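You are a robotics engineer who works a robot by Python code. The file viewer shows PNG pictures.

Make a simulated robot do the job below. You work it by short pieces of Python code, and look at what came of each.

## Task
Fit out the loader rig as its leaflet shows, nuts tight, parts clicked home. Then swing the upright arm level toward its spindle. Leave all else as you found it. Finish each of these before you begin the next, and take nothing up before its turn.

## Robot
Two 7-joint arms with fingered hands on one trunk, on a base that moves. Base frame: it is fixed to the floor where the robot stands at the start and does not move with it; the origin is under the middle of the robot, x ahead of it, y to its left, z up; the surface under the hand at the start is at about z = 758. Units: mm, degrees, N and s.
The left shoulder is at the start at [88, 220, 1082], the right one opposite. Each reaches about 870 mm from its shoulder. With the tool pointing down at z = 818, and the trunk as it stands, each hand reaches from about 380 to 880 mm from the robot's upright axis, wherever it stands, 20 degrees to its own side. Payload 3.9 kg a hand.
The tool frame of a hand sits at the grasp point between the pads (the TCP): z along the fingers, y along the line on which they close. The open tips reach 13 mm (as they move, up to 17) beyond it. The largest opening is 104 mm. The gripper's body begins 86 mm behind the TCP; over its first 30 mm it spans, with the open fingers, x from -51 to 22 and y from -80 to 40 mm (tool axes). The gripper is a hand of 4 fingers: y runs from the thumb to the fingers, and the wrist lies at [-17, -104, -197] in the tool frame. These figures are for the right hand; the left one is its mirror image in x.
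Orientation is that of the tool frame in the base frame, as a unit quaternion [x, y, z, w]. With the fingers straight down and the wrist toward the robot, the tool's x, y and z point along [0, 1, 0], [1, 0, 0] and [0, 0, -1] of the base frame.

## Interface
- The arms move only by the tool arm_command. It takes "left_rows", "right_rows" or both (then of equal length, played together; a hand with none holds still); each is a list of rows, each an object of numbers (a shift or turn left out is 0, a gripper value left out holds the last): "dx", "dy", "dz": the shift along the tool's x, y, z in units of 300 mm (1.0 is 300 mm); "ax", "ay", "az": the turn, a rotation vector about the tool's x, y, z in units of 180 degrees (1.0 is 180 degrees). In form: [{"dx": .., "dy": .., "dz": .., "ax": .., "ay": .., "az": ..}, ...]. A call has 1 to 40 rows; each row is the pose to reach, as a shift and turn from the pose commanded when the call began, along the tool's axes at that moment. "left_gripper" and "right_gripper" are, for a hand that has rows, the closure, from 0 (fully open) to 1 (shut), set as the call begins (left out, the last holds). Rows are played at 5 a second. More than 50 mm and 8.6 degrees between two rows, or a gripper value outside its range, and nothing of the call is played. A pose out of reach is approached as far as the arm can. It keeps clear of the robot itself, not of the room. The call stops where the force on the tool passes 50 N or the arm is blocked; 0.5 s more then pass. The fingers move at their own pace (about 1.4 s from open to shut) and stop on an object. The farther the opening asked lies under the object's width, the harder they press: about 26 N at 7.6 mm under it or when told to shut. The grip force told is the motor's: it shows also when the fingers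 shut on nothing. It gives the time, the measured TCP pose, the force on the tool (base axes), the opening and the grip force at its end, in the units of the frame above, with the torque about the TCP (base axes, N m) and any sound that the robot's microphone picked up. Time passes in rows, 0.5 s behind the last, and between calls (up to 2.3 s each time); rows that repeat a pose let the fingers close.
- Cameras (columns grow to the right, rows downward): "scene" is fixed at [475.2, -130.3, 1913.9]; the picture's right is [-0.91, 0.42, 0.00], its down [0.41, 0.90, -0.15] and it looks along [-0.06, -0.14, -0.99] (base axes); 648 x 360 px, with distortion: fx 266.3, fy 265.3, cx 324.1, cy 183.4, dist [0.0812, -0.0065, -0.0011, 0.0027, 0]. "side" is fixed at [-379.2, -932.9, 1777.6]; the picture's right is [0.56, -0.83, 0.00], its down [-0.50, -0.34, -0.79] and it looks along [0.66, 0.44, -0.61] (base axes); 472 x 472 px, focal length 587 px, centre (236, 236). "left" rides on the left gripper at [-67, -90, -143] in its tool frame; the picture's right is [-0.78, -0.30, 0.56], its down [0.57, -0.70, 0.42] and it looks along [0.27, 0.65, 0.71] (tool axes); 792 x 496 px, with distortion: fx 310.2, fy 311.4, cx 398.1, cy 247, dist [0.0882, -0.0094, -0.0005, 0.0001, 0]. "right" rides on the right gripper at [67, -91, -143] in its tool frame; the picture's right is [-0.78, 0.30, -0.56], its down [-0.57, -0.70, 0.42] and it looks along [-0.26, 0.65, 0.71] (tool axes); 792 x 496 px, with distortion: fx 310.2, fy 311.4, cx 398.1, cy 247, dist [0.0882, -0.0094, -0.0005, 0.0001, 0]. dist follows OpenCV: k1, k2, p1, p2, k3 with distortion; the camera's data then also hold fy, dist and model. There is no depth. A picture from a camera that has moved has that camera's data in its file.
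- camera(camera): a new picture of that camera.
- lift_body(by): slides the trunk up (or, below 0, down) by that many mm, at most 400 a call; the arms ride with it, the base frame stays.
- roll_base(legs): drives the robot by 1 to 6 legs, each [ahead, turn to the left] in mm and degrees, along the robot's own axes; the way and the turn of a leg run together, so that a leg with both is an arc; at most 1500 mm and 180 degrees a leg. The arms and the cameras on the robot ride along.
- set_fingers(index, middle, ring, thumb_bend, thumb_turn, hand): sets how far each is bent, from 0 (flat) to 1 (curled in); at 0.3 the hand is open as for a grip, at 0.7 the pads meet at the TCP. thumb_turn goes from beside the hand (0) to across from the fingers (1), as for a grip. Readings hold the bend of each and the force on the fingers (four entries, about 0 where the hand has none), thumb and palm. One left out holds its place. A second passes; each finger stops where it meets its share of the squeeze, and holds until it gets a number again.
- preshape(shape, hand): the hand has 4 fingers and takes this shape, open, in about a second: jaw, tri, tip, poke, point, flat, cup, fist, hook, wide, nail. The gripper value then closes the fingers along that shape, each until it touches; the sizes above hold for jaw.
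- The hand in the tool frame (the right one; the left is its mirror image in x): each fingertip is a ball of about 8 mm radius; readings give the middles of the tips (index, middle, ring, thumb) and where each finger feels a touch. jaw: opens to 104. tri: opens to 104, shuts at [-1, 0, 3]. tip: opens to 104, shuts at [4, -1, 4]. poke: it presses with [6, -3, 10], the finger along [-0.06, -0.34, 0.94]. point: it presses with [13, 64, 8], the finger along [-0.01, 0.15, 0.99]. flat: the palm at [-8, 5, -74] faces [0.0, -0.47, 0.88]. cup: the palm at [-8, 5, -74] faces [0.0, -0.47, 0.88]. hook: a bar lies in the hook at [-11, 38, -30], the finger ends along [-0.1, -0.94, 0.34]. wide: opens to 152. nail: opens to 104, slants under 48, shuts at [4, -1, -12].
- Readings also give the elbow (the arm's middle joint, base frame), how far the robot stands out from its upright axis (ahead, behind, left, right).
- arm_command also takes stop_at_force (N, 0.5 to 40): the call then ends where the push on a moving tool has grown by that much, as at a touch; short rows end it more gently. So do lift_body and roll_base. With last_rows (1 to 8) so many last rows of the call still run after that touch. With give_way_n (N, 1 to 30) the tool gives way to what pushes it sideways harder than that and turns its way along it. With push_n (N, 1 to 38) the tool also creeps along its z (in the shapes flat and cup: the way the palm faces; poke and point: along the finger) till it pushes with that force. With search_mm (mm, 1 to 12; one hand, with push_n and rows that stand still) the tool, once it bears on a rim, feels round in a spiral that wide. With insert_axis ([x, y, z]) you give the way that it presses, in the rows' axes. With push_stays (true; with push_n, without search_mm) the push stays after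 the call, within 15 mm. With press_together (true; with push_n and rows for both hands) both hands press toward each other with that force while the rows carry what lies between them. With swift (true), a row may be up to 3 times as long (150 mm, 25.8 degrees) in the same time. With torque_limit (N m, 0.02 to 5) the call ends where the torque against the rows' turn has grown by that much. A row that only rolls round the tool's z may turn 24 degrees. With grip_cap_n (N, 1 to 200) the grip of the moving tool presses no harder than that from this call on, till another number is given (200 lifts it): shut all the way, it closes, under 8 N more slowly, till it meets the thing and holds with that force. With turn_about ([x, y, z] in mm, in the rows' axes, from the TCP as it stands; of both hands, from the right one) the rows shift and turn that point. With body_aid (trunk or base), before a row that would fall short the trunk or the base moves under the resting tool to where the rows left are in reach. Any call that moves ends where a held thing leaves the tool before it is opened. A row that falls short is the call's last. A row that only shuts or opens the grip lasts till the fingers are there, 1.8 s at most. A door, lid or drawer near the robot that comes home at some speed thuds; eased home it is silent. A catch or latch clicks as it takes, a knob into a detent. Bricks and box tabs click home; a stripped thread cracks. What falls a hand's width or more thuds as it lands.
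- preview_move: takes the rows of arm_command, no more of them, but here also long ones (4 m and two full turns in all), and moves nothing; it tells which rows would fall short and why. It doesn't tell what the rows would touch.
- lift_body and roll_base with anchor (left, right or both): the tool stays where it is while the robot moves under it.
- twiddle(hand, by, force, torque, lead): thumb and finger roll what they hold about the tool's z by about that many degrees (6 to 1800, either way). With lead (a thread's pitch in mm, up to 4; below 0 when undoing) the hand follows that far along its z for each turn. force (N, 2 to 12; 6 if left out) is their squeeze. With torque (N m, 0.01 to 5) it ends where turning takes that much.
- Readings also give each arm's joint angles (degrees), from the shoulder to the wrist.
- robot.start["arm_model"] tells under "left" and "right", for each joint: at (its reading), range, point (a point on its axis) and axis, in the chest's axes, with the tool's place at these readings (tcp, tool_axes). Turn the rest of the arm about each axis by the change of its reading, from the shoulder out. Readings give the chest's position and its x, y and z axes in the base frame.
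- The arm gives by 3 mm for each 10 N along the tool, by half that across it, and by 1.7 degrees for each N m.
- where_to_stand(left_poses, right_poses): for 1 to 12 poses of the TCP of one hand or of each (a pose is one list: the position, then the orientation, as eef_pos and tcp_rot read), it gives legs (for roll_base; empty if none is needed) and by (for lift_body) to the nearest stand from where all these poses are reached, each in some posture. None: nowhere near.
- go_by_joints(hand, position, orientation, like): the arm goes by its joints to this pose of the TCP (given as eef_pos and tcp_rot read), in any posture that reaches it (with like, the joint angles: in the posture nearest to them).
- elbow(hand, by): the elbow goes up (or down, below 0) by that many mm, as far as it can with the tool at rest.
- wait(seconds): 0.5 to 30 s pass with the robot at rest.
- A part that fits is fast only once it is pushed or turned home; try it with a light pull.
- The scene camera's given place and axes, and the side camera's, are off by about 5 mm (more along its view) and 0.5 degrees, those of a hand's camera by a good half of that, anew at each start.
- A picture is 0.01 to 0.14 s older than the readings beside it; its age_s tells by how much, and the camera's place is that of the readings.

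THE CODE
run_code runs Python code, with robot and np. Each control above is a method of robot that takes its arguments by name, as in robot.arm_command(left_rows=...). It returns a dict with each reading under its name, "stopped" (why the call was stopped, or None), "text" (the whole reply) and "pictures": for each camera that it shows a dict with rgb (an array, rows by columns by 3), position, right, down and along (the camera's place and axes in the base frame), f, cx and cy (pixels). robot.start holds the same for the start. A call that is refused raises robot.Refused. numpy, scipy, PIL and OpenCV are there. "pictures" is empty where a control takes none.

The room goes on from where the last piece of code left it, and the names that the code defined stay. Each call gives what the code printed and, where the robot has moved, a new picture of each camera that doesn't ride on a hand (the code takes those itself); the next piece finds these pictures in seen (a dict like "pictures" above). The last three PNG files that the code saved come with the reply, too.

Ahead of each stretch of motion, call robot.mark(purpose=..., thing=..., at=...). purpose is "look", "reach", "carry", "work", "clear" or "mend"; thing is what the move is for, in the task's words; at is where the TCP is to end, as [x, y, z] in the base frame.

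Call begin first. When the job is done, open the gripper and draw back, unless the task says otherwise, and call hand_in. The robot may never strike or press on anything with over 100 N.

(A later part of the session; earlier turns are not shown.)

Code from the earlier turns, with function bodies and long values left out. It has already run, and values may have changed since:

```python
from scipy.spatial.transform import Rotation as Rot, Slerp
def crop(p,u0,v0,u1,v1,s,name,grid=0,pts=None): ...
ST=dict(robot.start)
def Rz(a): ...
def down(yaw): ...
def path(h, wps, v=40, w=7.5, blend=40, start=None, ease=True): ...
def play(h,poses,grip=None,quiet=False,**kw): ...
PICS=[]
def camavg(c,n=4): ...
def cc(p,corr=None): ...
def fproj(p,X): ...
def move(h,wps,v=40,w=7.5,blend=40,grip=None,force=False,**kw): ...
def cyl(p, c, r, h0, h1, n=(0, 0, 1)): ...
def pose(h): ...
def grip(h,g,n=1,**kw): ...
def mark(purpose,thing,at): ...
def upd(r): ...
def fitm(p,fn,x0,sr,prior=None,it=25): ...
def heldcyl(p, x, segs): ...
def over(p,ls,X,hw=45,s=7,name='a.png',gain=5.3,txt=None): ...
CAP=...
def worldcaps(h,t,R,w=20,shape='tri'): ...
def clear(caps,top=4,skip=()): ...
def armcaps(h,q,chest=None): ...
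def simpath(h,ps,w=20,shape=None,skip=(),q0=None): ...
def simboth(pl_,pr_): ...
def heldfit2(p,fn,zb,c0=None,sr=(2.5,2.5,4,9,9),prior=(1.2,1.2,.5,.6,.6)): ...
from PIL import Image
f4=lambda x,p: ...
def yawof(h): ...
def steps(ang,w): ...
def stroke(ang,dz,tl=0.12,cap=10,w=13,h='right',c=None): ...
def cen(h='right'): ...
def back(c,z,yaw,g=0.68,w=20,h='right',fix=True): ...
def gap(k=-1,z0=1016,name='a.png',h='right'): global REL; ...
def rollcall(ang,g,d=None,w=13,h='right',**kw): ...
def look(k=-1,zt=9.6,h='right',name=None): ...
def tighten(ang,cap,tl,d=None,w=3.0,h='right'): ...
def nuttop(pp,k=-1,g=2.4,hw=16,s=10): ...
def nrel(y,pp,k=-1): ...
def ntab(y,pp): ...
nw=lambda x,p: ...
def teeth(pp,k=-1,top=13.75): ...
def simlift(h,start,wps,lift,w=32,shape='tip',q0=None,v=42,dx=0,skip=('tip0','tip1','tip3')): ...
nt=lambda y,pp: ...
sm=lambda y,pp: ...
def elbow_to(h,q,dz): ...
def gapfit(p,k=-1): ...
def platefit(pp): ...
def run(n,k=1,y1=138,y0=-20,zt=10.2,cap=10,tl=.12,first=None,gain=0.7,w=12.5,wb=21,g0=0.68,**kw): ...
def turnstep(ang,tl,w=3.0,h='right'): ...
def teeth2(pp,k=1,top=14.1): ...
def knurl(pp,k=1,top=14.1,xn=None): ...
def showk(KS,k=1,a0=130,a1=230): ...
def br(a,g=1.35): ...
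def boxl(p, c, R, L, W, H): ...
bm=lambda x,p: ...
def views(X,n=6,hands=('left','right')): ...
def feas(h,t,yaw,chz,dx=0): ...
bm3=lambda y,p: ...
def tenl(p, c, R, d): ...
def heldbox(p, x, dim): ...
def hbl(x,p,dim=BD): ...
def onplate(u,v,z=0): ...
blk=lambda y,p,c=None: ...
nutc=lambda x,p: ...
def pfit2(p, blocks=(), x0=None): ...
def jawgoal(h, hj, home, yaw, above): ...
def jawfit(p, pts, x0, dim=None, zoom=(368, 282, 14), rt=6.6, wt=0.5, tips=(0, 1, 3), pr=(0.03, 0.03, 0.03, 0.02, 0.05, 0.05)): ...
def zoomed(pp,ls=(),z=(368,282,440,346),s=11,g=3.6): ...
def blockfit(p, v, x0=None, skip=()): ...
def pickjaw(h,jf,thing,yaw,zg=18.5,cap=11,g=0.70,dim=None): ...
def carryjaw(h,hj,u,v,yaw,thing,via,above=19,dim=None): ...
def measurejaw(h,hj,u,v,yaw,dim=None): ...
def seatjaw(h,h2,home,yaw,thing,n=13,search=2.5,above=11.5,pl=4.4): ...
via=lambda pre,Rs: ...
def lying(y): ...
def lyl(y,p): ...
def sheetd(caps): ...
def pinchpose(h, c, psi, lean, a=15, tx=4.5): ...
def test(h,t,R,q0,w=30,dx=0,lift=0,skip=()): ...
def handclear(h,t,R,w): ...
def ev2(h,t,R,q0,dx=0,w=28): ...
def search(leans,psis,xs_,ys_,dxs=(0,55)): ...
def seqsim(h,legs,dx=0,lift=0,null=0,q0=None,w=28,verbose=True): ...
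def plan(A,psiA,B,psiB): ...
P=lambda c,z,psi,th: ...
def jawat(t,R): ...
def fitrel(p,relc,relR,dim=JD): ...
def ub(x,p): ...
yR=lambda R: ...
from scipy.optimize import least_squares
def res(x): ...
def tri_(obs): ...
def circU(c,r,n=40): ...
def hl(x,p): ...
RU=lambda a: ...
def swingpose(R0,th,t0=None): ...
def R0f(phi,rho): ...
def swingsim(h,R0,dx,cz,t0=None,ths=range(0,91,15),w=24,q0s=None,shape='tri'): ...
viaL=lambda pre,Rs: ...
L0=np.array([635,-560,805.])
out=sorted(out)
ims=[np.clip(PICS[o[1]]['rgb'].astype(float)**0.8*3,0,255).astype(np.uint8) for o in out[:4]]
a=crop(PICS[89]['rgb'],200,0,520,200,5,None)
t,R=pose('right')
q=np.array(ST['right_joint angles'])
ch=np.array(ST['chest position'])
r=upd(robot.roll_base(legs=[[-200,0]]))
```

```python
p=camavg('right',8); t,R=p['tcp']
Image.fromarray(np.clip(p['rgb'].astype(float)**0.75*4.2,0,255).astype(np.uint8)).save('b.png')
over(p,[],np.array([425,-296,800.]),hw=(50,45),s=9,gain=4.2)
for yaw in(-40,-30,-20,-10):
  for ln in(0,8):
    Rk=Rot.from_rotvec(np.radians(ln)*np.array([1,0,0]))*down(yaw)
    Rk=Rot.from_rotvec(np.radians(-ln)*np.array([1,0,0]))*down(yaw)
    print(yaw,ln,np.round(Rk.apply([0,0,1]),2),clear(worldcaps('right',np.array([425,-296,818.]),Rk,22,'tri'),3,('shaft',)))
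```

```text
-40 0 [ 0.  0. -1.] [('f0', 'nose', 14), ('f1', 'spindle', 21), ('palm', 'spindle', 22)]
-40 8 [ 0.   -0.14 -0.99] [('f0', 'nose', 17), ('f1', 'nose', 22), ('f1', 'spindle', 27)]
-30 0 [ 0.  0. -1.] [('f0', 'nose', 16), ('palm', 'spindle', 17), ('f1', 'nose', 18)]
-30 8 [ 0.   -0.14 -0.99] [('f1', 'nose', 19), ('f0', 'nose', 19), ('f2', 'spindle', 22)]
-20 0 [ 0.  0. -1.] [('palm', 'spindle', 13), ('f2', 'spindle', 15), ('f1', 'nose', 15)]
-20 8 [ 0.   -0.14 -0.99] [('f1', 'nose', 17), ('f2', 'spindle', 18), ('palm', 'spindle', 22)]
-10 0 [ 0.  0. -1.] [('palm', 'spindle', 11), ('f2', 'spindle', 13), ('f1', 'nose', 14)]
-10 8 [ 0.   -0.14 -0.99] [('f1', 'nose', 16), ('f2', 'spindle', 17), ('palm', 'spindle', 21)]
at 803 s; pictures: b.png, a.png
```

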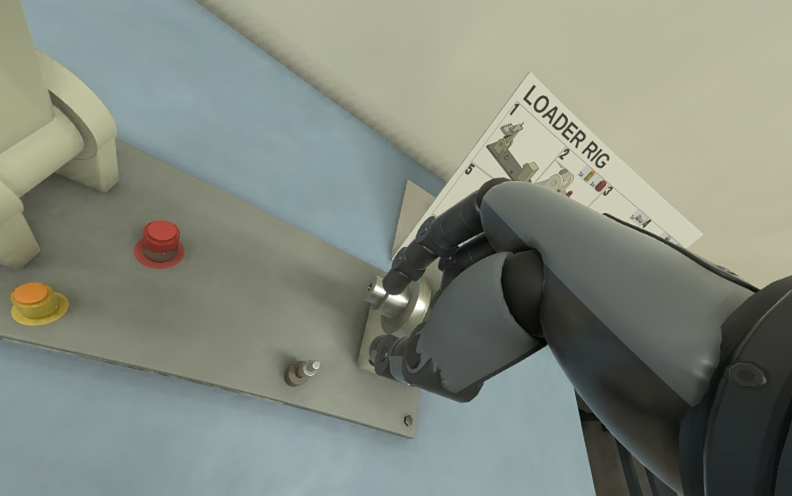

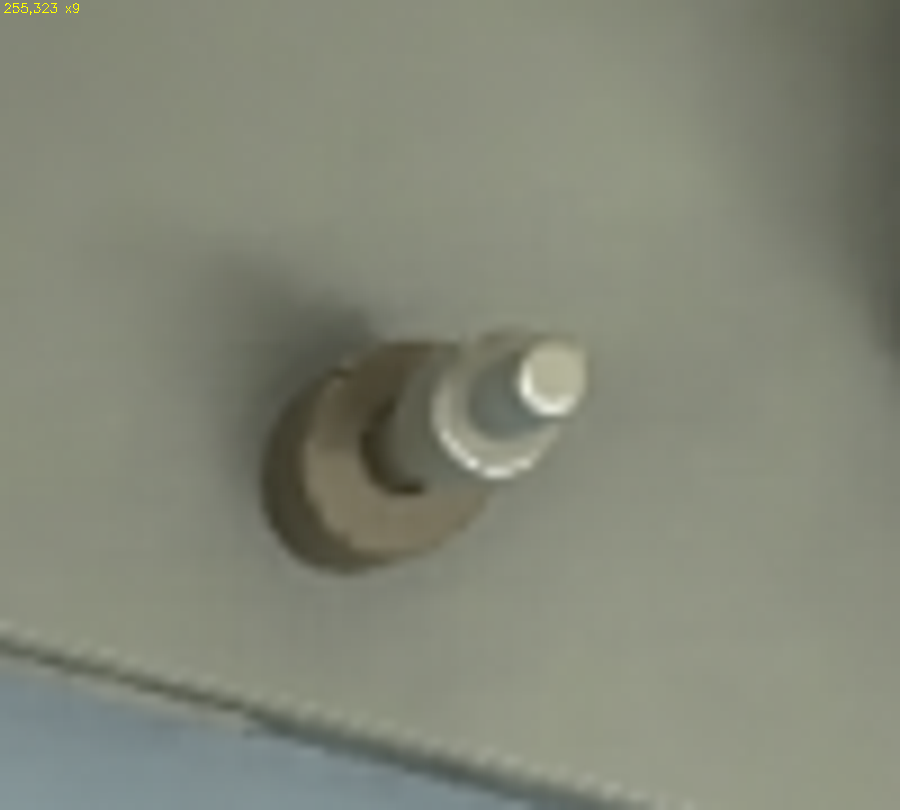

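```python
pS1=p
def shm(x,p):
    c=np.array([x[0],x[1],0.]); zh,z0,z1,z2,rh,rl,rc,rs=x[2:]
    return cyl(p,c,rh,765,zh)+cyl(p,c,rl,zh,z0-2)[1:]+cyl(p,c,rc,z0,z1)+cyl(p,c,rs,z1,z2)
Xt,e=tri_([(p['i'],(255+552/9-.5,323+378/9-.5)),(18,(530+(1100-560)/7-.5,402+305/7-.5))]); print(Xt,e)
xs,s=fitm([p,PICS[18]],shm,[Xt[0],Xt[1],780,796,807,Xt[2],11,4.2,7,4],[2,2,5,5,5,3,1.5,1,1,1],it=40); print(xs,s)
ims=[over(q_,shm(xs,q_),np.array([425,-296,795.]),hw=(55,40),s=7,gain=4.2,name=None) for q_ in(p,PICS[18])]
Image.fromarray(np.hstack(ims)).save('a.png')
```

```text
[ 424.41 -297.22  824.52] [-0. -0. -0.  0.]
[ 424.41 -298.19  780.32  796.97  807.94  822.88   11.2     4.29    6.98    3.58] 11.862444552569599
at 803 s; pictures: a.png
```

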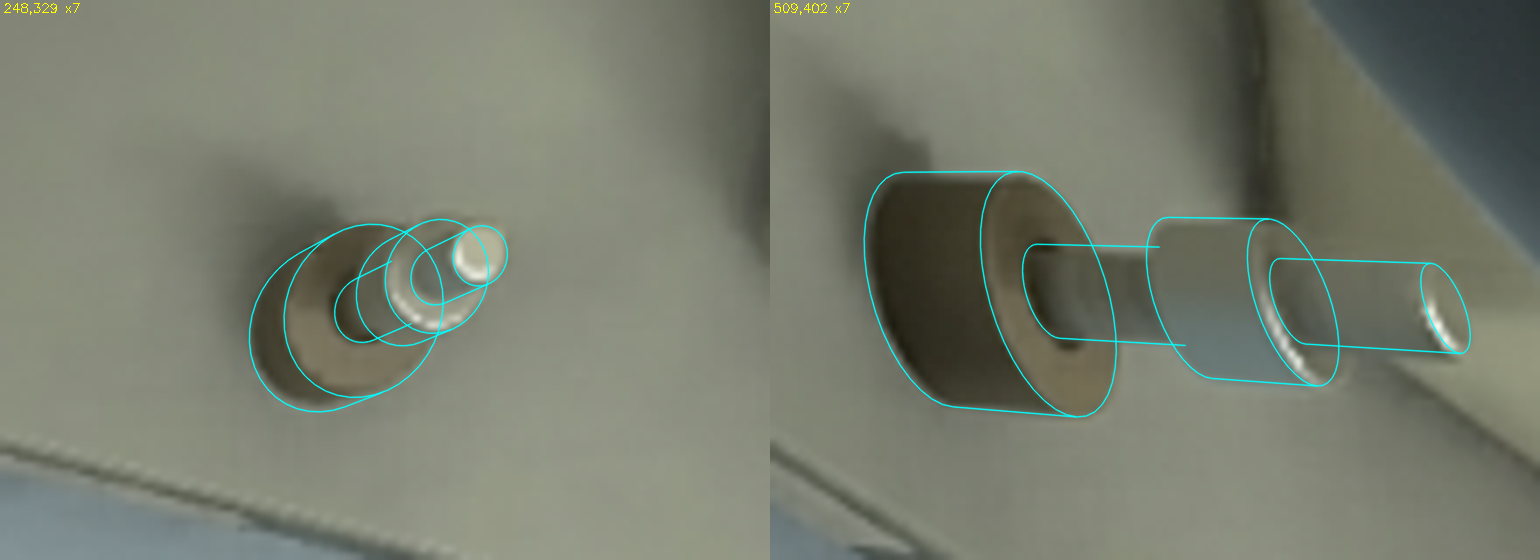

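```python
seen_=set()
for q_ in PICS:
    if 'tips' in q_ and q_['name'] in('right','left'):
        T=q_['tips']
        if T[1][2]>-10 and T[2][2]<-20 and T[0][1]-T[3][1]<34:
            k=(q_['name'],tuple(np.round(T[0])),tuple(np.round(T[1])))
            if k not in seen_: seen_.add(k); print(q_['i'],q_['name'],T[0],T[1],T[3],q_.get('touch'))
```

```text
17 right [ 7.7 10.2  4.3] [-11.3   8.6   4.2] [  0.1 -17.3   3.5] None
18 right [ 7.9 10.   5.7] [-11.    9.7   3.6] [ -0.9 -13.7   2.8] None
22 right [ 8.4 15.7  4.1] [-11.7  13.9   3.4] [  0.  -17.    2.9] None
26 right [ 8.  11.2  3.1] [-11.6  11.5   3.1] [ -0.1 -11.6   1.9] None
30 right [ 8.  11.2  3.1] [-10.9  11.1   3.7] [ -0.1 -11.6   1.9] None
64 left [-6.9  7.7  3.6] [11.4  9.8  3.8] [ -0.3 -14.1   3.2] None
65 right [ 8.4 13.7  4.1] [-10.6  10.8   3.8] [ -0.7 -10.8   3.9] None
68 left [-7.8  8.6  3.6] [11.4  9.8  3.8] [ -0.8 -12.9   2.9] [[-3.6, 3.8, 4.2], [7.8, 6.3, 4.3], None, [2.0, -6.9, 3.4]]
69 right [ 7.9 11.6  4. ] [-11.3   9.1   3.7] [ -0.7 -10.8   3.9] [[4.1, 8.5, 2.8], [-7.3, 7.8, 4.4], None, [-0.8, -4.7, 2.7]]
70 left [-7.3  7.2  4.9] [11.2  8.9  4.2] [ -0.8 -12.9   2.9] [[-2.4, 3.8, 3.6], [8.6, 5.2, 4.2], None, [0.5, -7.6, 2.3]]
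76 right [6.2 8.3 3.8] [-10.8  11.2   4.1] [  0.5 -11.7   2.5] [[3.1, 4.0, 4.8], [-8.5, 5.6, 3.1], None, [-0.8, -6.3, 2.6]]
81 right [ 7.3 15.5  3.2] [-11.2  13.3   3.1] [ -0.6 -17.1   3.2] [[5.9, 9.4, 3.2], [-7.8, 8.7, 3.5], None, [0.9, -10.9, 3.3]]
82 right [ 8.2 14.4  3.9] [-11.2  12.6   3.8] [ -0.1 -16.5   2.2] [[6.1, 9.7, 3.1], [-7.3, 9.2, 4.7], None, [-1.4, -9.5, 3.6]]
86 right [ 8.1 12.9  3.9] [-10.9  13.8   3.9] [ -0.5 -16.3   3. ] [[4.8, 8.4, 4.0], [-7.9, 9.0, 3.4], None, [0.1, -10.2, 3.9]]
87 right [ 8.1 12.9  3.9] [-11.6  14.2   3. ] [ -0.5 -16.3   3. ] [[5.0, 8.8, 4.6], [-8.3, 9.0, 4.1], None, [-1.1, -10.1, 3.1]]
121 right [ 7.7 10.9  2.9] [-10.9  17.1   4.5] [ -1.  -17.3   2.2] [[3.6, 8.3, 2.7], [-10.0, 11.8, 5.1], None, [-1.8, -11.2, 1.5]]
123 right [ 7.5 16.3  3.5] [-11.2  18.7   3.7] [ -1.6 -16.3   3.1] [[4.9, 11.9, 4.2], [-8.3, 13.2, 4.0], None, [-1.9, -10.2, 2.9]]
124 right [ 8.3 13.3  3. ] [-11.2  18.7   3.7] [  2.7 -14.6   2. ] [[4.3, 9.6, 2.8], [-10.4, 14.6, 4.2], None, [0.2, -8.9, 2.6]]
127 right [6.8 7.9 3.7] [-10.8  14.5   3.6] [10.4  4.4 -3.4] [None, [-10.0, 9.1, 4.3], None, [6.4, 2.3, 1.5]]
187 left [-6.8  5.8  1.5] [10.9 12.7  4.2] [ -0.8 -12.1   1.4] [[-1.7, 3.5, 1.7], [8.1, 9.4, 4.6], None, [1.5, -5.7, 1.9]]
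188 left [-7.   5.   2.8] [11.  12.2  3.8] [  0.3 -13.6   1.8] [[-0.5, 3.0, 2.4], [10.1, 8.6, 6.1], None, [1.0, -6.5, 2.0]]
190 left [-6.9  4.9  1.9] [11.  12.2  3.8] [  1.6 -12.8   2.8] [[-0.2, 3.9, 2.1], [10.0, 9.2, 5.5], None, [1.8, -6.4, 2.8]]
191 left [-6.5  6.4  3.8] [11.  13.   4.2] [  0.1 -11.7   1.9] [[-0.9, 5.5, 3.1], [10.2, 9.8, 4.0], None, [1.8, -5.5, 3.8]]
at 803 s; pictures: none, as the robot has not moved
```

```python
RS=down(-30); SC=np.array([424.4,-297.7]); vcv=np.array([-1.7,0.0,3.7])
tg=np.r_[SC,803.5]-RS.apply(vcv)
wps=[(tg+[-3,3,95],RS),(tg+[0,0,42],RS)]
ps=path('right',wps,v=22,w=6,blend=15); print(len(ps)); simpath('right',ps,45,'tri',skip=('shaft',)); simpath('right',ps+[(tg,RS)],33,'tri',skip=('shaft',))
mark('reach','shaft',tg)
upd(robot.preshape(shape='tri',hand='right'))
r=move('right',wps,v=22,w=6,blend=15,grip=0.68)
p=camavg('right',8); t,R=p['tcp']; pS2=p
def shm2(x,p): return shm([x[0],x[1],780.3+x[2],797+x[2],808+x[2],823+x[2],11.2,4.0,7.0,3.9],p)
xs2,s=fitm(p,shm2,[*SC,0],[4,4,2],prior=[0,0,1.5],it=25); print(t,xs2,s,p['tips'])
over(p,shm2(xs2,p),np.array([425,-296,812.]),hw=(60,50),s=8,gain=4.2)
Image.fromarray(np.clip(p['rgb'].astype(float)**0.75*4.2,0,255).astype(np.uint8)).save('b.png')
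```

```text
7
sim right 7 rows [(14, 'f0', 'nose', 6), (17, 'f1', 'nose', 6), (17, 'tip0', 'nose', 5)] margin 29 [58, 74, -74, 110, 42, -70, 93]
sim right 8 rows [(17, 'f0', 'nose', 6), (17, 'palm', 'spindle', 7), (18, 'f2', 'spindle', 6)] margin 29 [55, 70, -75, 106, 38, -67, 95]
right pos [ 425.7  -297.33  848.93] z [0.001, -0.002, -1.0] yaw -29.6 F [0.1, 0.5, 0.0] w 34.6 gf 0.2 t 806.0
  q [60.0, 74.0, -76.0, 110.0, 43.0, -68.0, 93.0]
[ 425.7  -297.33  848.93] [ 424.78 -297.58    0.01] 11.125101817433979 [[  8.6  24.    4.3]
 [-10.8  24.    3.1]
 [-30.4  -6.2 -53.9]
 [ -0.2 -23.8   2.3]]
at 806 s; pictures: scene, side, a.png, b.png
```

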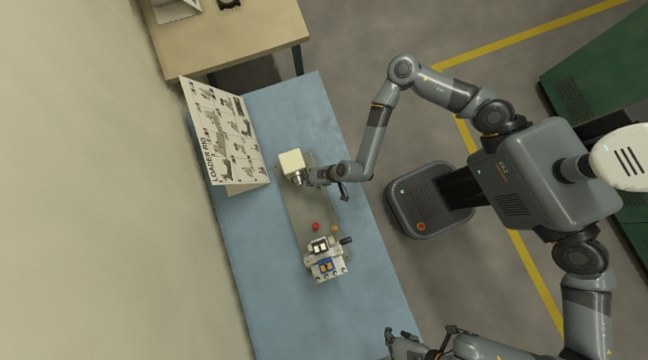

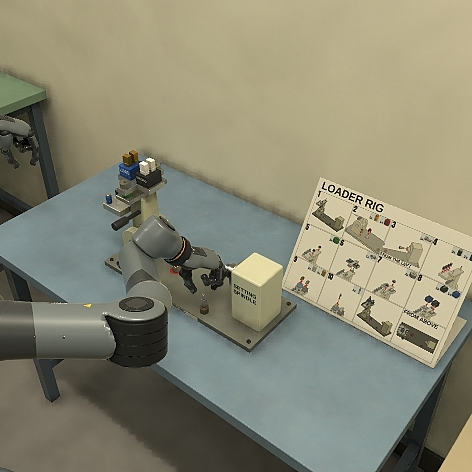

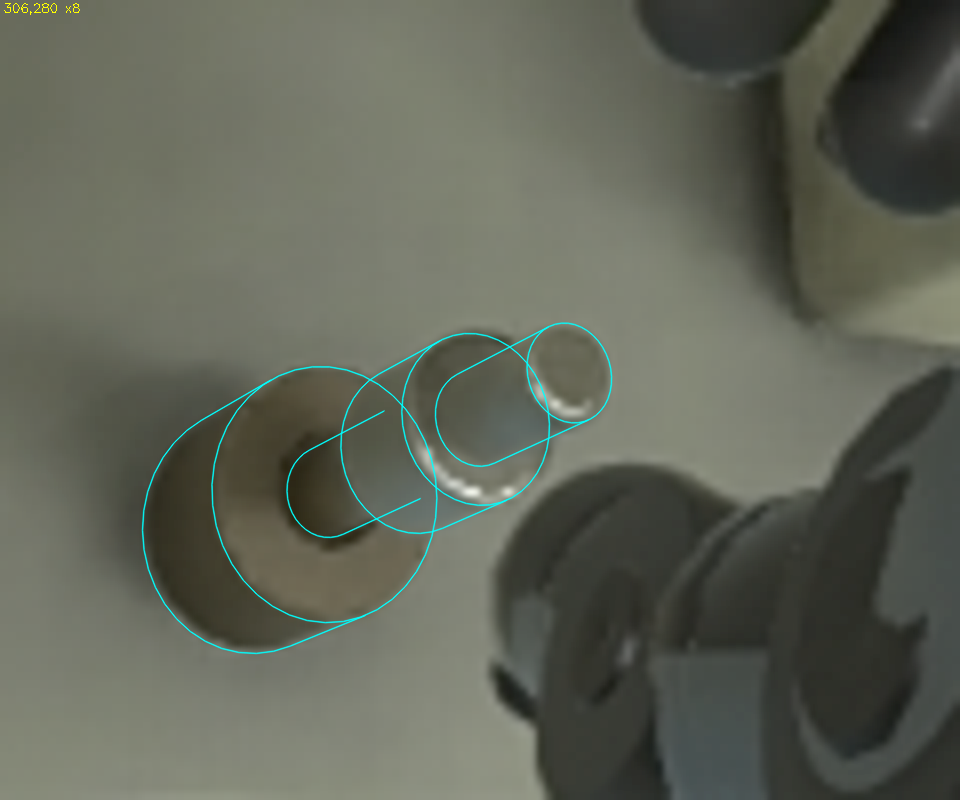

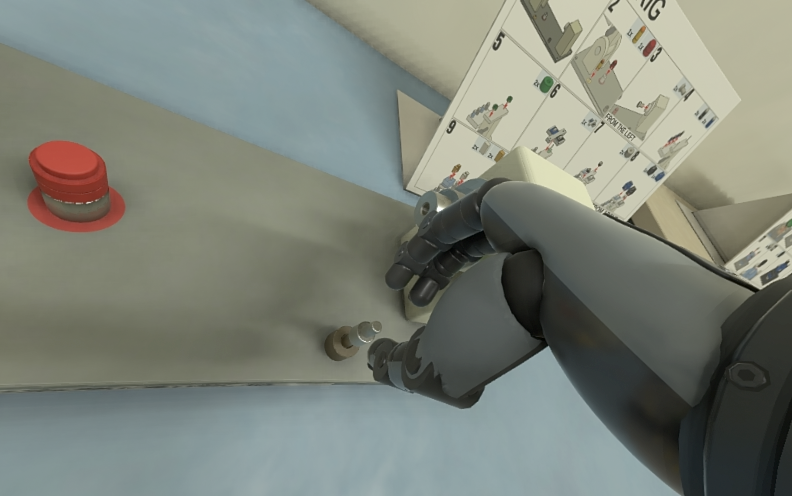

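```python
CAP['bush']=(np.array([492.8,-329.8,864.7]),np.array([494.4,-312,864.7]),12)
vcv=np.array([-1.5,1.0,3.7]); tg=np.r_[xs2[:2],803.3]-RS.apply(vcv)
ps=path('right',[(tg,RS)],v=16,w=6); simpath('right',ps,26,'tri',skip=('shaft',))
r=move('right',[(tg,RS)],v=16,w=6,grip=0.73)
p=camavg('right',8); t,R=p['tcp']; pS3=p
xs3,s=fitm(p,shm2,[*xs2[:2],0],[3,3,2.5],prior=[0,0,1.],it=25); print(t,xs3,s,p['tips'],'collar middle in tool',R.inv().apply(np.r_[xs3[:2],802.5+xs3[2]]-t))
over(p,shm2(xs3,p),np.array([425,-296,805.]),hw=(60,50),s=8,gain=4.2)
```

```text
sim right 4 rows [(13, 'f0', 'bush', 1), (14, 'f0', 'nose', 1), (17, 'palm', 'spindle', 2)] margin 35 [54, 70, -75, 106, 37, -67, 94]
right pos [ 424.86 -294.42  806.28] z [0.002, -0.002, -1.0] yaw -30.2 F [-0.2, -0.2, 0.0] w 26.8 gf 0.1 t 807.3
  q [57.0, 71.0, -78.0, 106.0, 38.0, -66.0, 96.0]
[ 424.86 -294.42  806.28] [ 424.75 -296.61   -0.16] 10.513892289855349 [[  8.9  22.1   3.7]
 [-11.3  22.2   3.6]
 [-30.4  -6.2 -53.9]
 [ -0.1 -21.3   2.8]] collar middle in tool [-1.95  0.99  3.94]
at 807 s; pictures: scene, side, a.png
```

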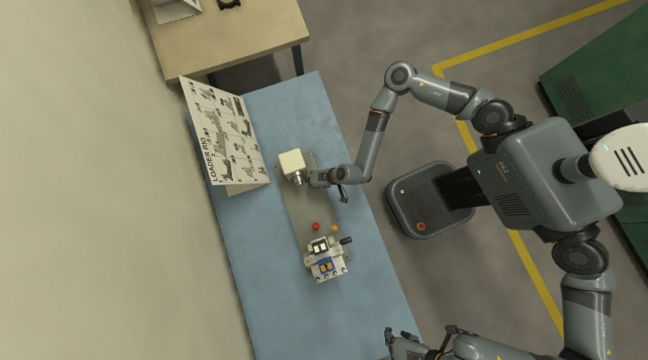

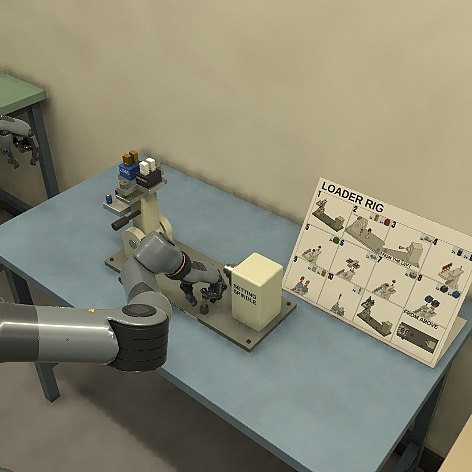

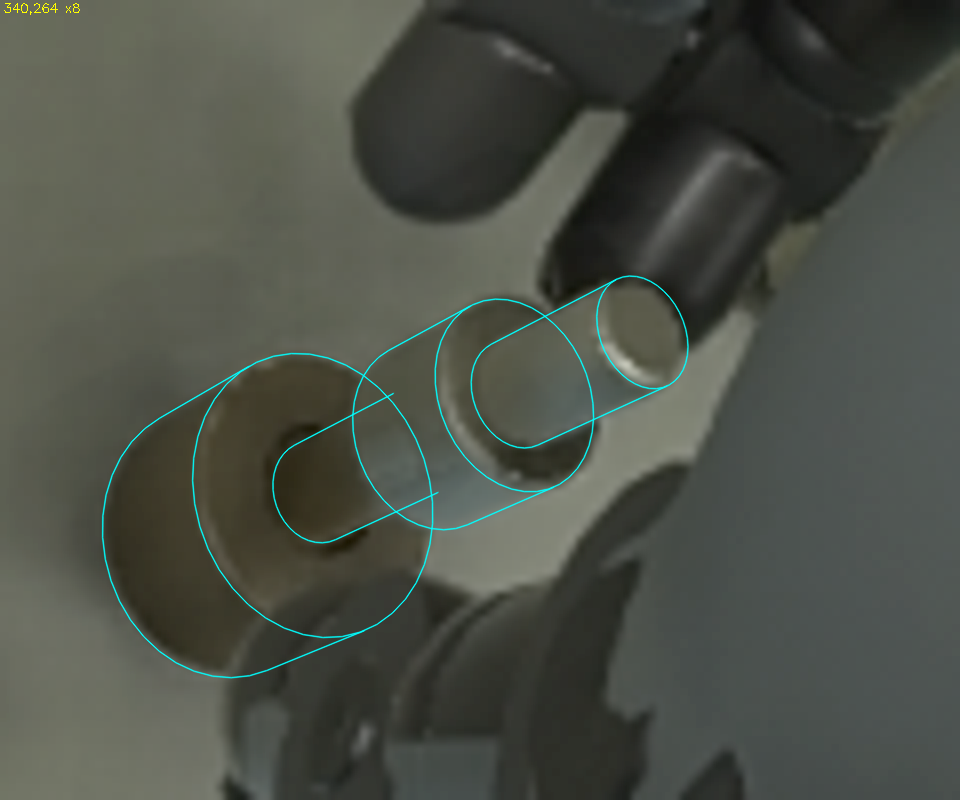

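```python
r=grip('right',1.0,n=2,grip_cap_n=12); print(ST['right_touch'])
p=camavg('right',8); t,R=p['tcp']; pS4=p
SEG=[(4.0,0,30),(7.0,32,43),(3.9,43,58)]
hs=lambda p,x: heldcyl(p,x,SEG)
over(p,[],t+R.apply([0,0,12]),hw=(60,50),s=8,gain=4.2); print(ST['right_force'],ST['right_moment'])
```

```text
right pos [ 424.94 -294.31  806.39] z [0.003, -0.002, -1.0] yaw -30.2 F [0.2, 0.1, -0.1] w 4.5 gf 9.6 t 808.8
  tips [[7.6, 7.6, 5.3], [-10.2, 10.3, 3.9], [-30.1, -7.1, -56.9], [0.2, -12.4, 3.5]] ff [4.4, 4.0, 0.1, 0.1, 7.1, 0.0]
[[2.7, 4.2, 4.8], [-7.6, 5.9, 4.8], None, [-1.8, -5.8, 2.2]]
[0.2, 0.1, -0.1] [0.01, -0.02, 0.0]
at 809 s; pictures: scene, side, a.png
```

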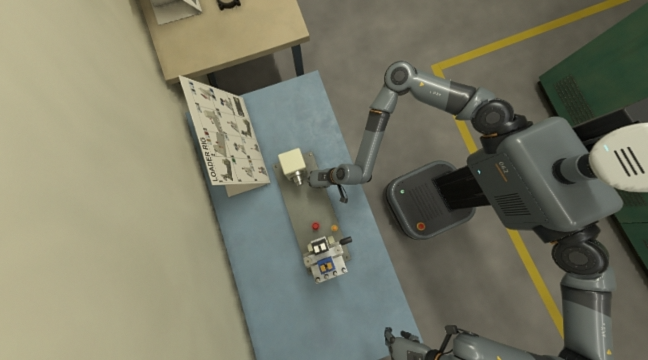

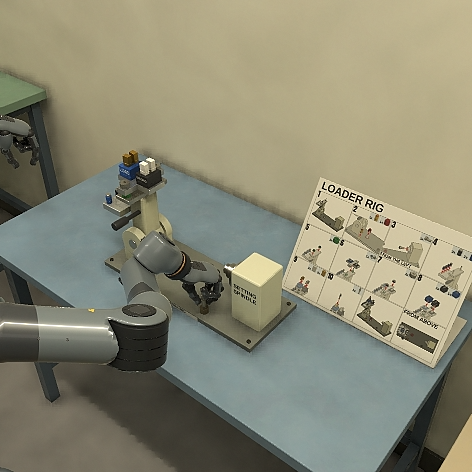

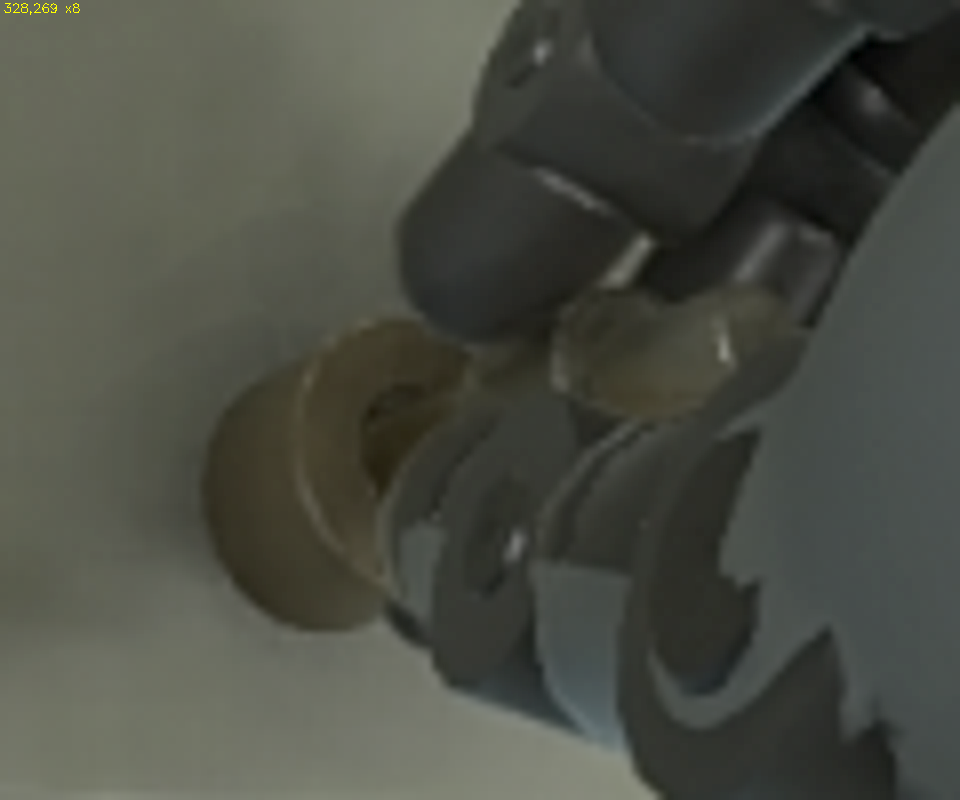

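```python
mark('carry','shaft',t+[0,0,45])
r=play('right',[(t+[0,0,z],R) for z in(4,12,22,35,45)]); print(ST['right_finger forces'],ST['right_touch'])
p=camavg('right',8); t,R=p['tcp']; pS5=p
over(p,[],t+R.apply([0,0,15]),hw=(60,50),s=8,gain=4.6,name='b.png')
hx=heldfit2(p,hs,41,c0=np.array([-1.8,1.0]),sr=(2,2,4,10,10))
over(p,hs(p,hx),t+R.apply([0,0,15]),hw=(60,50),s=8,gain=4.6)
```

```text
right pos [ 425.07 -294.96  852.63] z [-0.005, 0.003, -1.0] yaw -30.2 F [0.2, 0.2, -0.5] w 3.6 gf 11.4 t 810.5
[6.0, 5.5, 0.0, 0.0, 9.9, 0.0] [[2.0, 4.4, 3.7], [-7.6, 6.0, 4.1], None, [-2.3, -6.3, 3.4]]
held: prior [-1.8  1. ] centre [-1.88  1.02] bottom [-2.84  0.04 40.05] tilt [-1.52 -1.54] 7.6
at 810 s; pictures: scene, side, b.png, a.png
```

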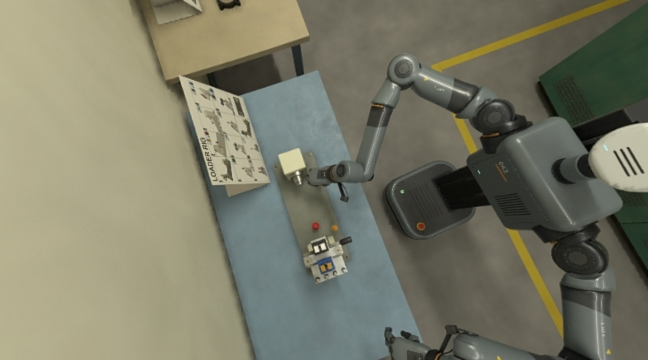

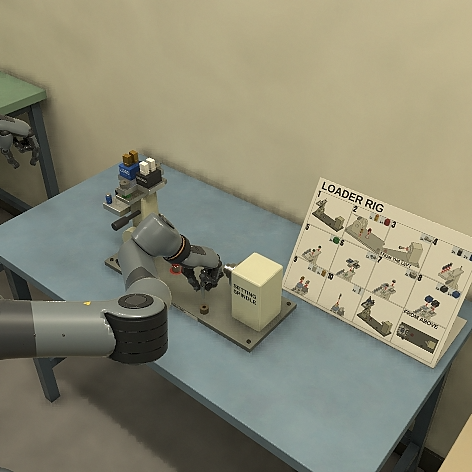

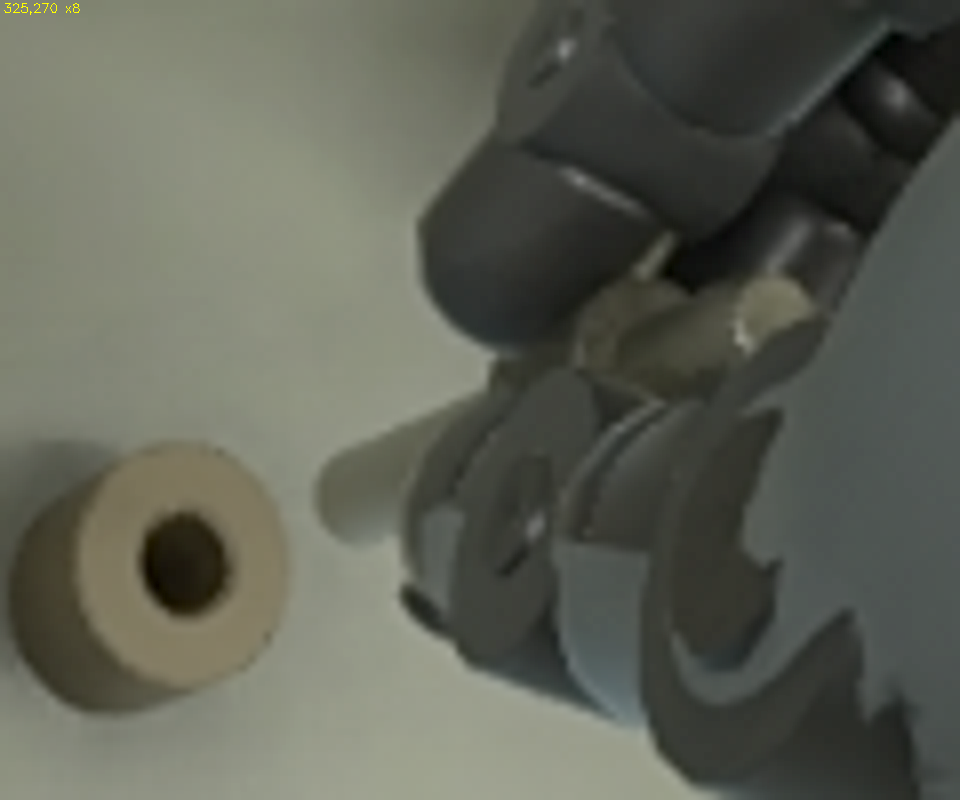

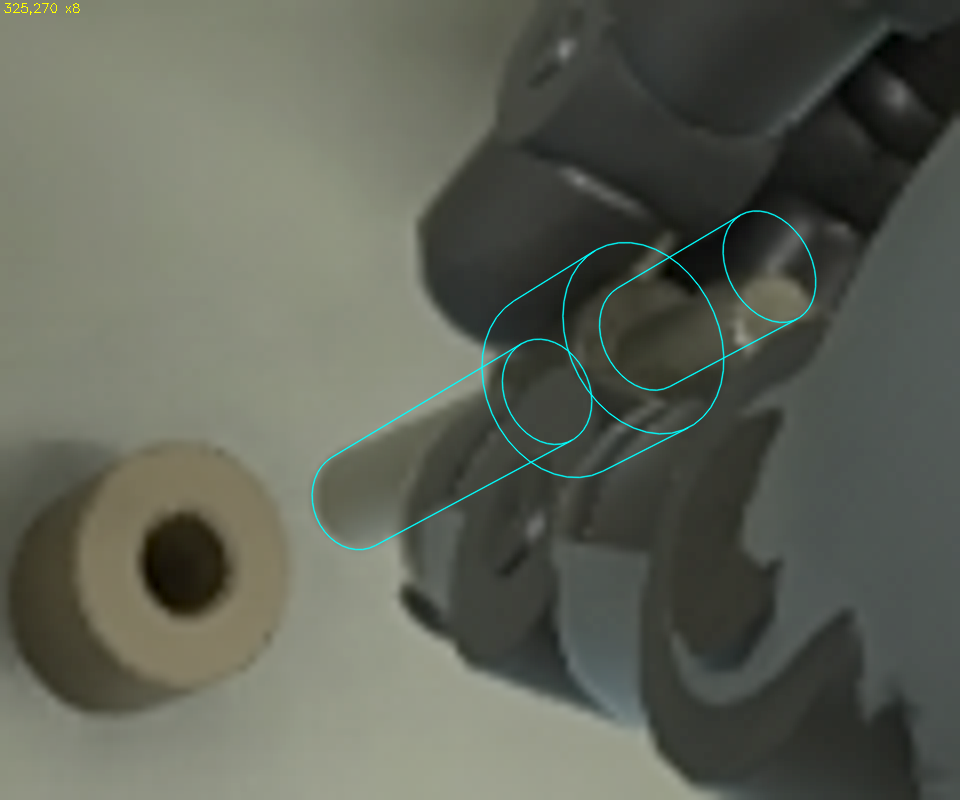

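```python
def outfit(p,pts,org,sc,x0,prior,sig):
    # pts: outline points (crop pixels) that must lie on the model's lines of the given segment
    q=cc(p)
    def dist(ls,uv):
        best=1e9
        for l in ls:
            a=fproj(q,np.array(l)); A=a[:-1];B_=a[1:]; s=np.clip(((uv-A)*(B_-A)).sum(1)/(((B_-A)**2).sum(1)+1e-9),0,1)[:,None]; best=min(best,np.linalg.norm(A+s*(B_-A)-uv,axis=1).min())
        return best
    def conv(y): return np.array([y[0]+37.5*np.tan(np.radians(y[3])),y[1]+37.5*np.tan(np.radians(y[4])),y[2]+37.5,y[3],y[4]])
    def r(y):
        L=hs(p,conv(y)); out=[]
        for idx,uv in pts: out.append(dist([L[i] for i in idx],np.array(org)+np.array(uv)/sc-.5)/0.4)
        return np.r_[out,(y-np.array(prior))/np.array(sig)]
    o=least_squares(r,x0,diff_step=None,x_scale=1); print(o.x,np.round(o.fun,1)); return conv(o.x)
pts=[((1,),(313,497)),((1,),(358,547)),((1,),(325,532)),((2,3),(350,446)),((2,3),(420,417)),((2,3),(480,393)),((2,3),(395,533)),
     ((8,),(738,325)),((8,),(772,277)),((8,),(803,291)),((8,),(750,360)),((10,11),(700,293)),((4,),(577,355)),((4,),(635,276)),((4,),(592,303))]
hx=outfit(p,pts,(325,270),8,[-1.8,-.5,3.9,0,2],[-1.8,-0.3,3.9,0,0],[.8,1.5,.8,6,6]); print(hx)
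over(p,hs(p,hx),t+R.apply([0,0,15]),hw=(42,30),s=13,gain=5.2)
```

```text
[-3.69 -0.65  3.42  1.03  2.08] [ 0.2  0.2  0.3  0.1  0.4  0.8  0.5  0.5  1.9  1.3  0.2  1.5  1.6  2.   0.  -2.4 -0.2 -0.6  0.2  0.3]
[-3.01  0.71 40.92  1.03  2.08]
at 810 s; pictures: a.png
```

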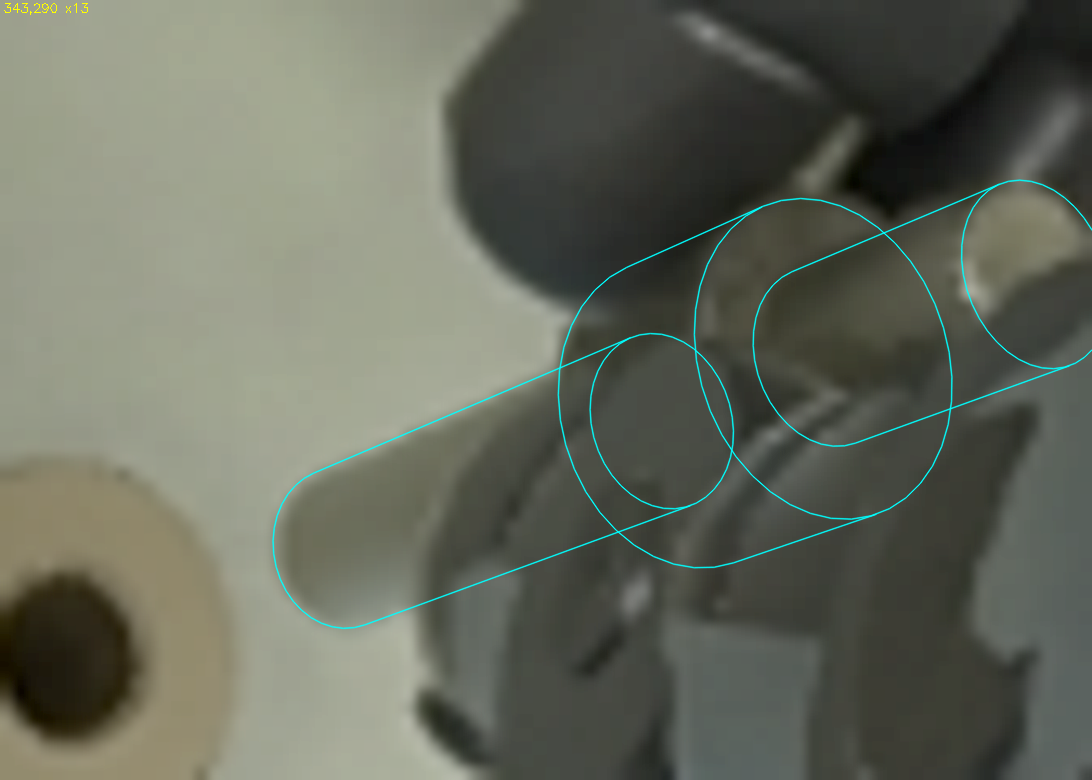

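```python
hx=np.array([-2.6,0.8,40.4,1.0,2.2])
def shaftgoal(hx,tip,yaw):
    n=np.array([np.tan(np.radians(hx[3])),np.tan(np.radians(hx[4])),1]); n/=np.linalg.norm(n)
    Rt=Rot.align_vectors([[0,0,1]],[n])[0]; Rh=down(yaw)*Rt
    return np.array(tip)-Rh.apply(hx[:3]),Rh
pre,Rs=shaftgoal(hx,onplate(0,29.2,28.2+27.5+10),-30); print(pre,Rs.apply([0,0,1]))
wps=[(t+[-8,8,100],R),(np.array([455,-190,1125.]),RS),(pre+[-10,-25,28],Rs),(pre,Rs)]
seqsim('right',[('carry',wps),('seat',[(pre-[0,0,37.5],Rs)])],w=5)
ps=path('right',wps,v=40,w=6,blend=35); simboth([pose('left')],ps)
print('shaft clear',min((clear([(tt,tt+RR.apply(hx[:3]),5,'s')],1,('shaft',))[0] for tt,RR in ps),key=lambda a:a[2]),len(ps))
mark('carry','shaft',pre)
r=move('right',wps,v=40,w=6,blend=35); print(ST['right_finger forces'],ST['right_touch'])
p=camavg('right',8); t,R=p['tcp']; pS6=p
x,s,fn=pfit2(p,(29.2,-29.2)); print(x,s)
over(p,[],t+R.apply([0,0,35]),hw=(70,55),s=8,gain=4.2,name='b.png')
over(p,hs(p,hx)+fn(x,p),t+R.apply([0,0,45]),hw=(110,85),s=5,gain=4.2)
```

```text
[ 523.87  -14.24 1117.85] [-0.04  0.   -1.  ]
   carry arm (134, 'wrist', 'spindle') hand (23, 'f2', 'spindle') m 16 e 0 [104, 23, -73, 53, 67, -94, 78]
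   seat arm (132, 'wrist', 'g1') hand (11, 'f0', 'g2') m 21 e 0 [100, 24, -74, 59, 66, -93, 82]
between arms 179 at 13 of 14
shaft clear ('s', 'g1', 5) 14
right pos [ 521.72  -14.46 1118.49] z [-0.044, -0.002, -0.999] yaw -30.0 F [0.4, 0.6, 0.5] w 3.5 gf 12.0 t 813.6
  q [103.0, 22.0, -72.0, 53.0, 66.0, -95.0, 78.0]
[6.2, 6.1, 0.0, 0.0, 9.2, 0.0] [[3.2, 4.2, 4.2], [-7.5, 5.7, 4.0], None, [-2.0, -5.8, 3.0]]
[ 517.26  -44.4  1014.19  174.75] 11.403862917102582
at 814 s; pictures: scene, side, b.png, a.png
```

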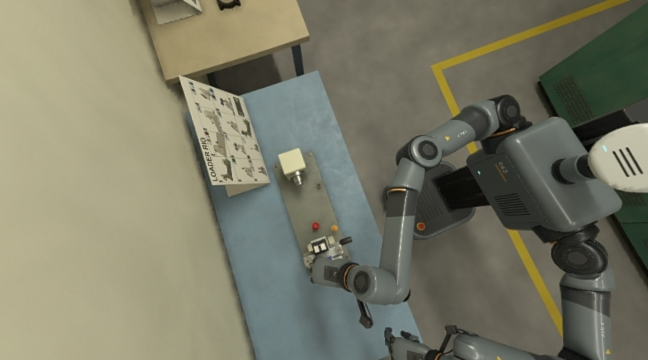

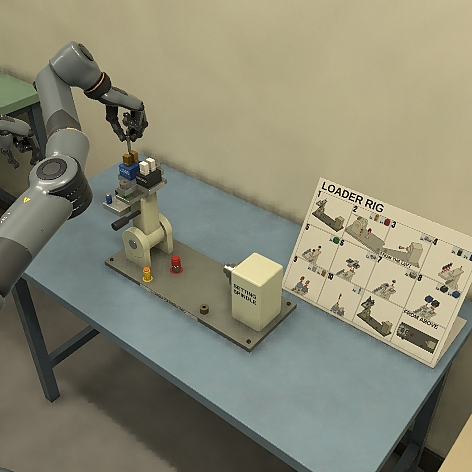

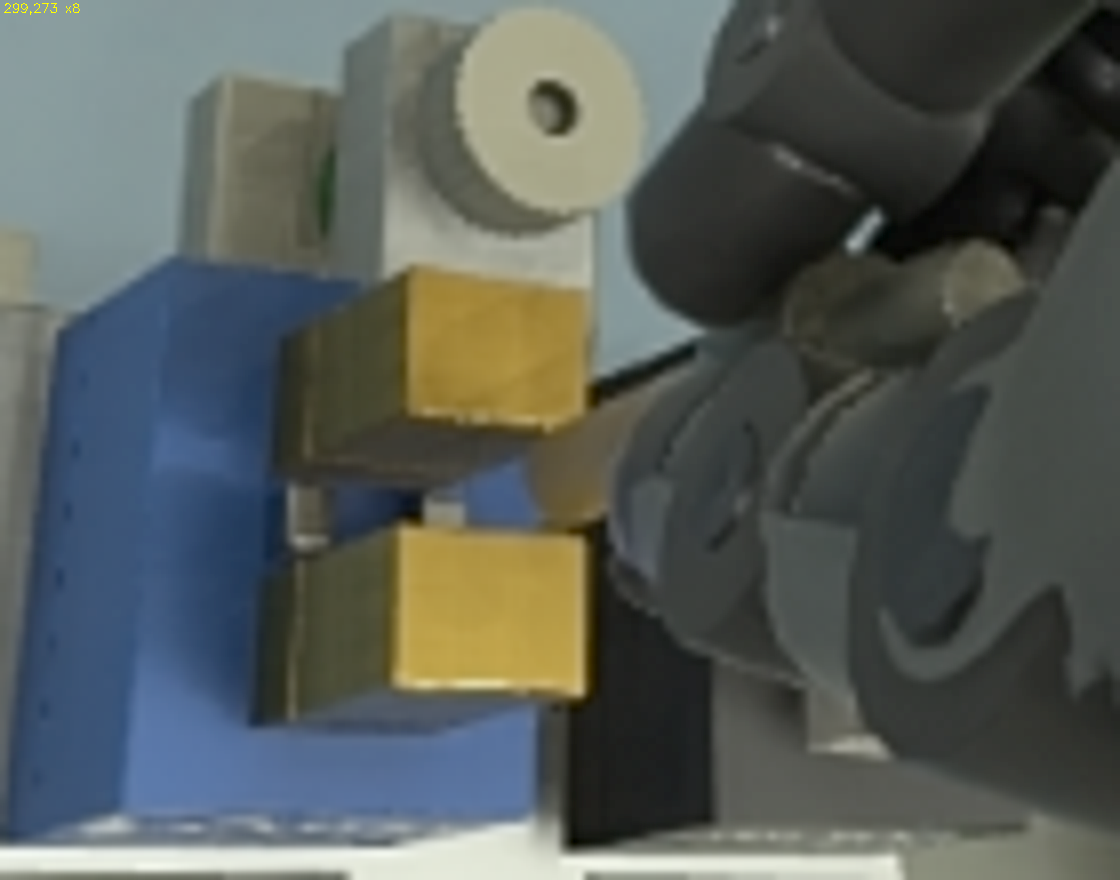

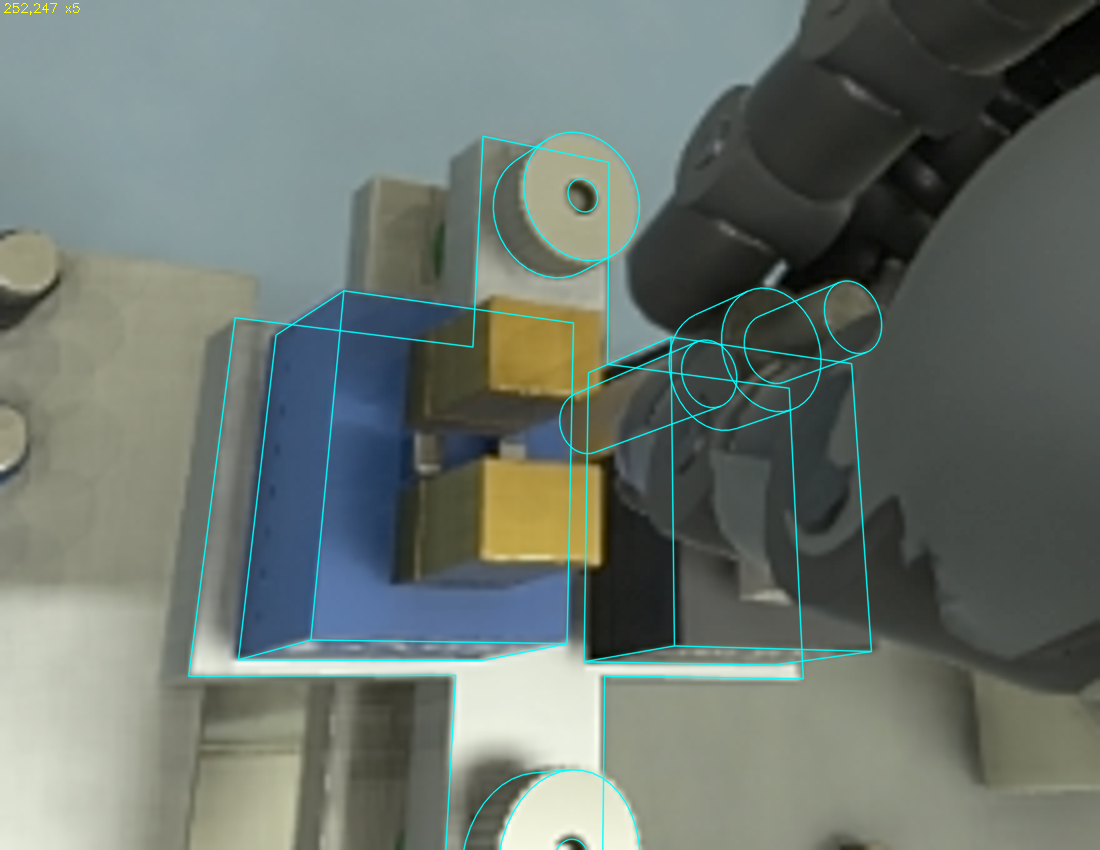

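```python
def jawsm(y,p):
    Rk=Rz(y[3]); return sum([boxl(p,y[:3]+Rk.apply([k*y[4],0,0]),Rk*Rz(90),8.85,6.1,y[5]) for k in(-1,1)],[])
ct=x[:3]+Rz(x[3]-180).apply([0,29.2,28.2]); yb,s2,fb=blockfit(p,29.2,np.r_[ct,x[3]-180],skip=(-1,1)); print('plate-based',ct,'block',yb,s2)
# corners of the jaws' tops and feet picked in the x8 crop at 299,273
cj_={(1,1,1,1):(412,266),(1,1,-1,1):(587,291),(1,-1,1,1):(408,416),(1,-1,-1,1):(583,433),(-1,1,1,1):(397,523),(-1,1,-1,1):(587,536),(-1,-1,1,1):(392,690),(-1,-1,-1,1):(586,697),(-1,-1,1,0):(250,725),(1,1,1,0):(278,343)}
q=cc(p)
def rj(y):
    Rk=Rz(y[3]); out=[]
    for (k,a,b_,h),uv in cj_.items(): out+=list((fproj(q,y[:3]+Rk.apply([k*y[4]+a*y[6],b_*y[7],h*y[5]]))[0]-(np.array([299,273])+np.array(uv)/8-.5))/.4)
    return np.r_[out,(y[2]-(ct[2]+yb[2])/2)/.4,(y[3]+5.25)/1]
o=least_squares(rj,[*yb[:3],-5.25,10.8,27.5,6.1,8.85]); yj=o.x; print(yj,np.round(o.fun,1))
def bottom(p,uv,org,sc,zt=40.4):
    t,R=p['tcp']; q=cc(p); o=least_squares(lambda a: fproj(q,t+R.apply([a[0],a[1],zt]))[0]-(np.array(org)+np.array(uv)/sc-.5),[0,0.]); return np.r_[o.x,zt]
pts=[((1,),(525,470)),((1,),(575,527)),((1,),(538,508)),((2,3),(610,400)),((2,3),(680,372)),((2,3),(605,517)),
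     ((8,),(944,290)),((8,),(980,240)),((8,),(1012,255)),((8,),(955,325)),((4,),(783,322)),((4,),(845,250))]
hx2=outfit(p,pts,(299,273),8,[-3,-.5,3.4,1,2],[-2.6,-0.3,3.2,0.5,2],[.8,1.5,.6,3,3]); print(hx2,hx)
for h_ in(hx,hx2): print(Rz(-yj[3]).apply(t+R.apply(h_[:3])-yj[:3]),Rz(-yj[3]).apply(R.apply([np.tan(np.radians(h_[3])),np.tan(np.radians(h_[4])),1])))
over(p,hs(p,hx2)+jawsm(yj,p),t+R.apply([0,0,35]),hw=(60,42),s=10,gain=4.2)
```

```text
plate-based [ 519.94  -15.32 1042.39] block [ 520.49  -14.94 1042.69   -5.06] 12.254729444311364
[ 520.16  -15.43 1042.54   -5.04   10.74   27.6     6.37    8.88] [-0.3  0.2  0.   0.3 -1.  -0.3  1.   0.5  1.  -0.3 -0.5  0.5  0.3 -1.  -0.6 -0.5  0.2  1.5 -0.2 -0.8 -0.   0.2]
[-3.52 -0.58  2.94  0.17  1.62] [ 0.2  0.4  0.2  0.8  0.4  0.6  0.1  0.5  0.3  0.2  0.6  1.1 -1.1 -0.2 -0.4 -0.1 -0.1]
[-3.41  0.48 40.44  0.17  1.62] [-2.6  0.8 40.4  1.   2.2]
[-0.65 -1.83 35.62] [-0.   -0.01 -1.  ]
[-1.28 -2.43 35.61] [-0.02 -0.02 -1.  ]
at 814 s; pictures: a.png
```

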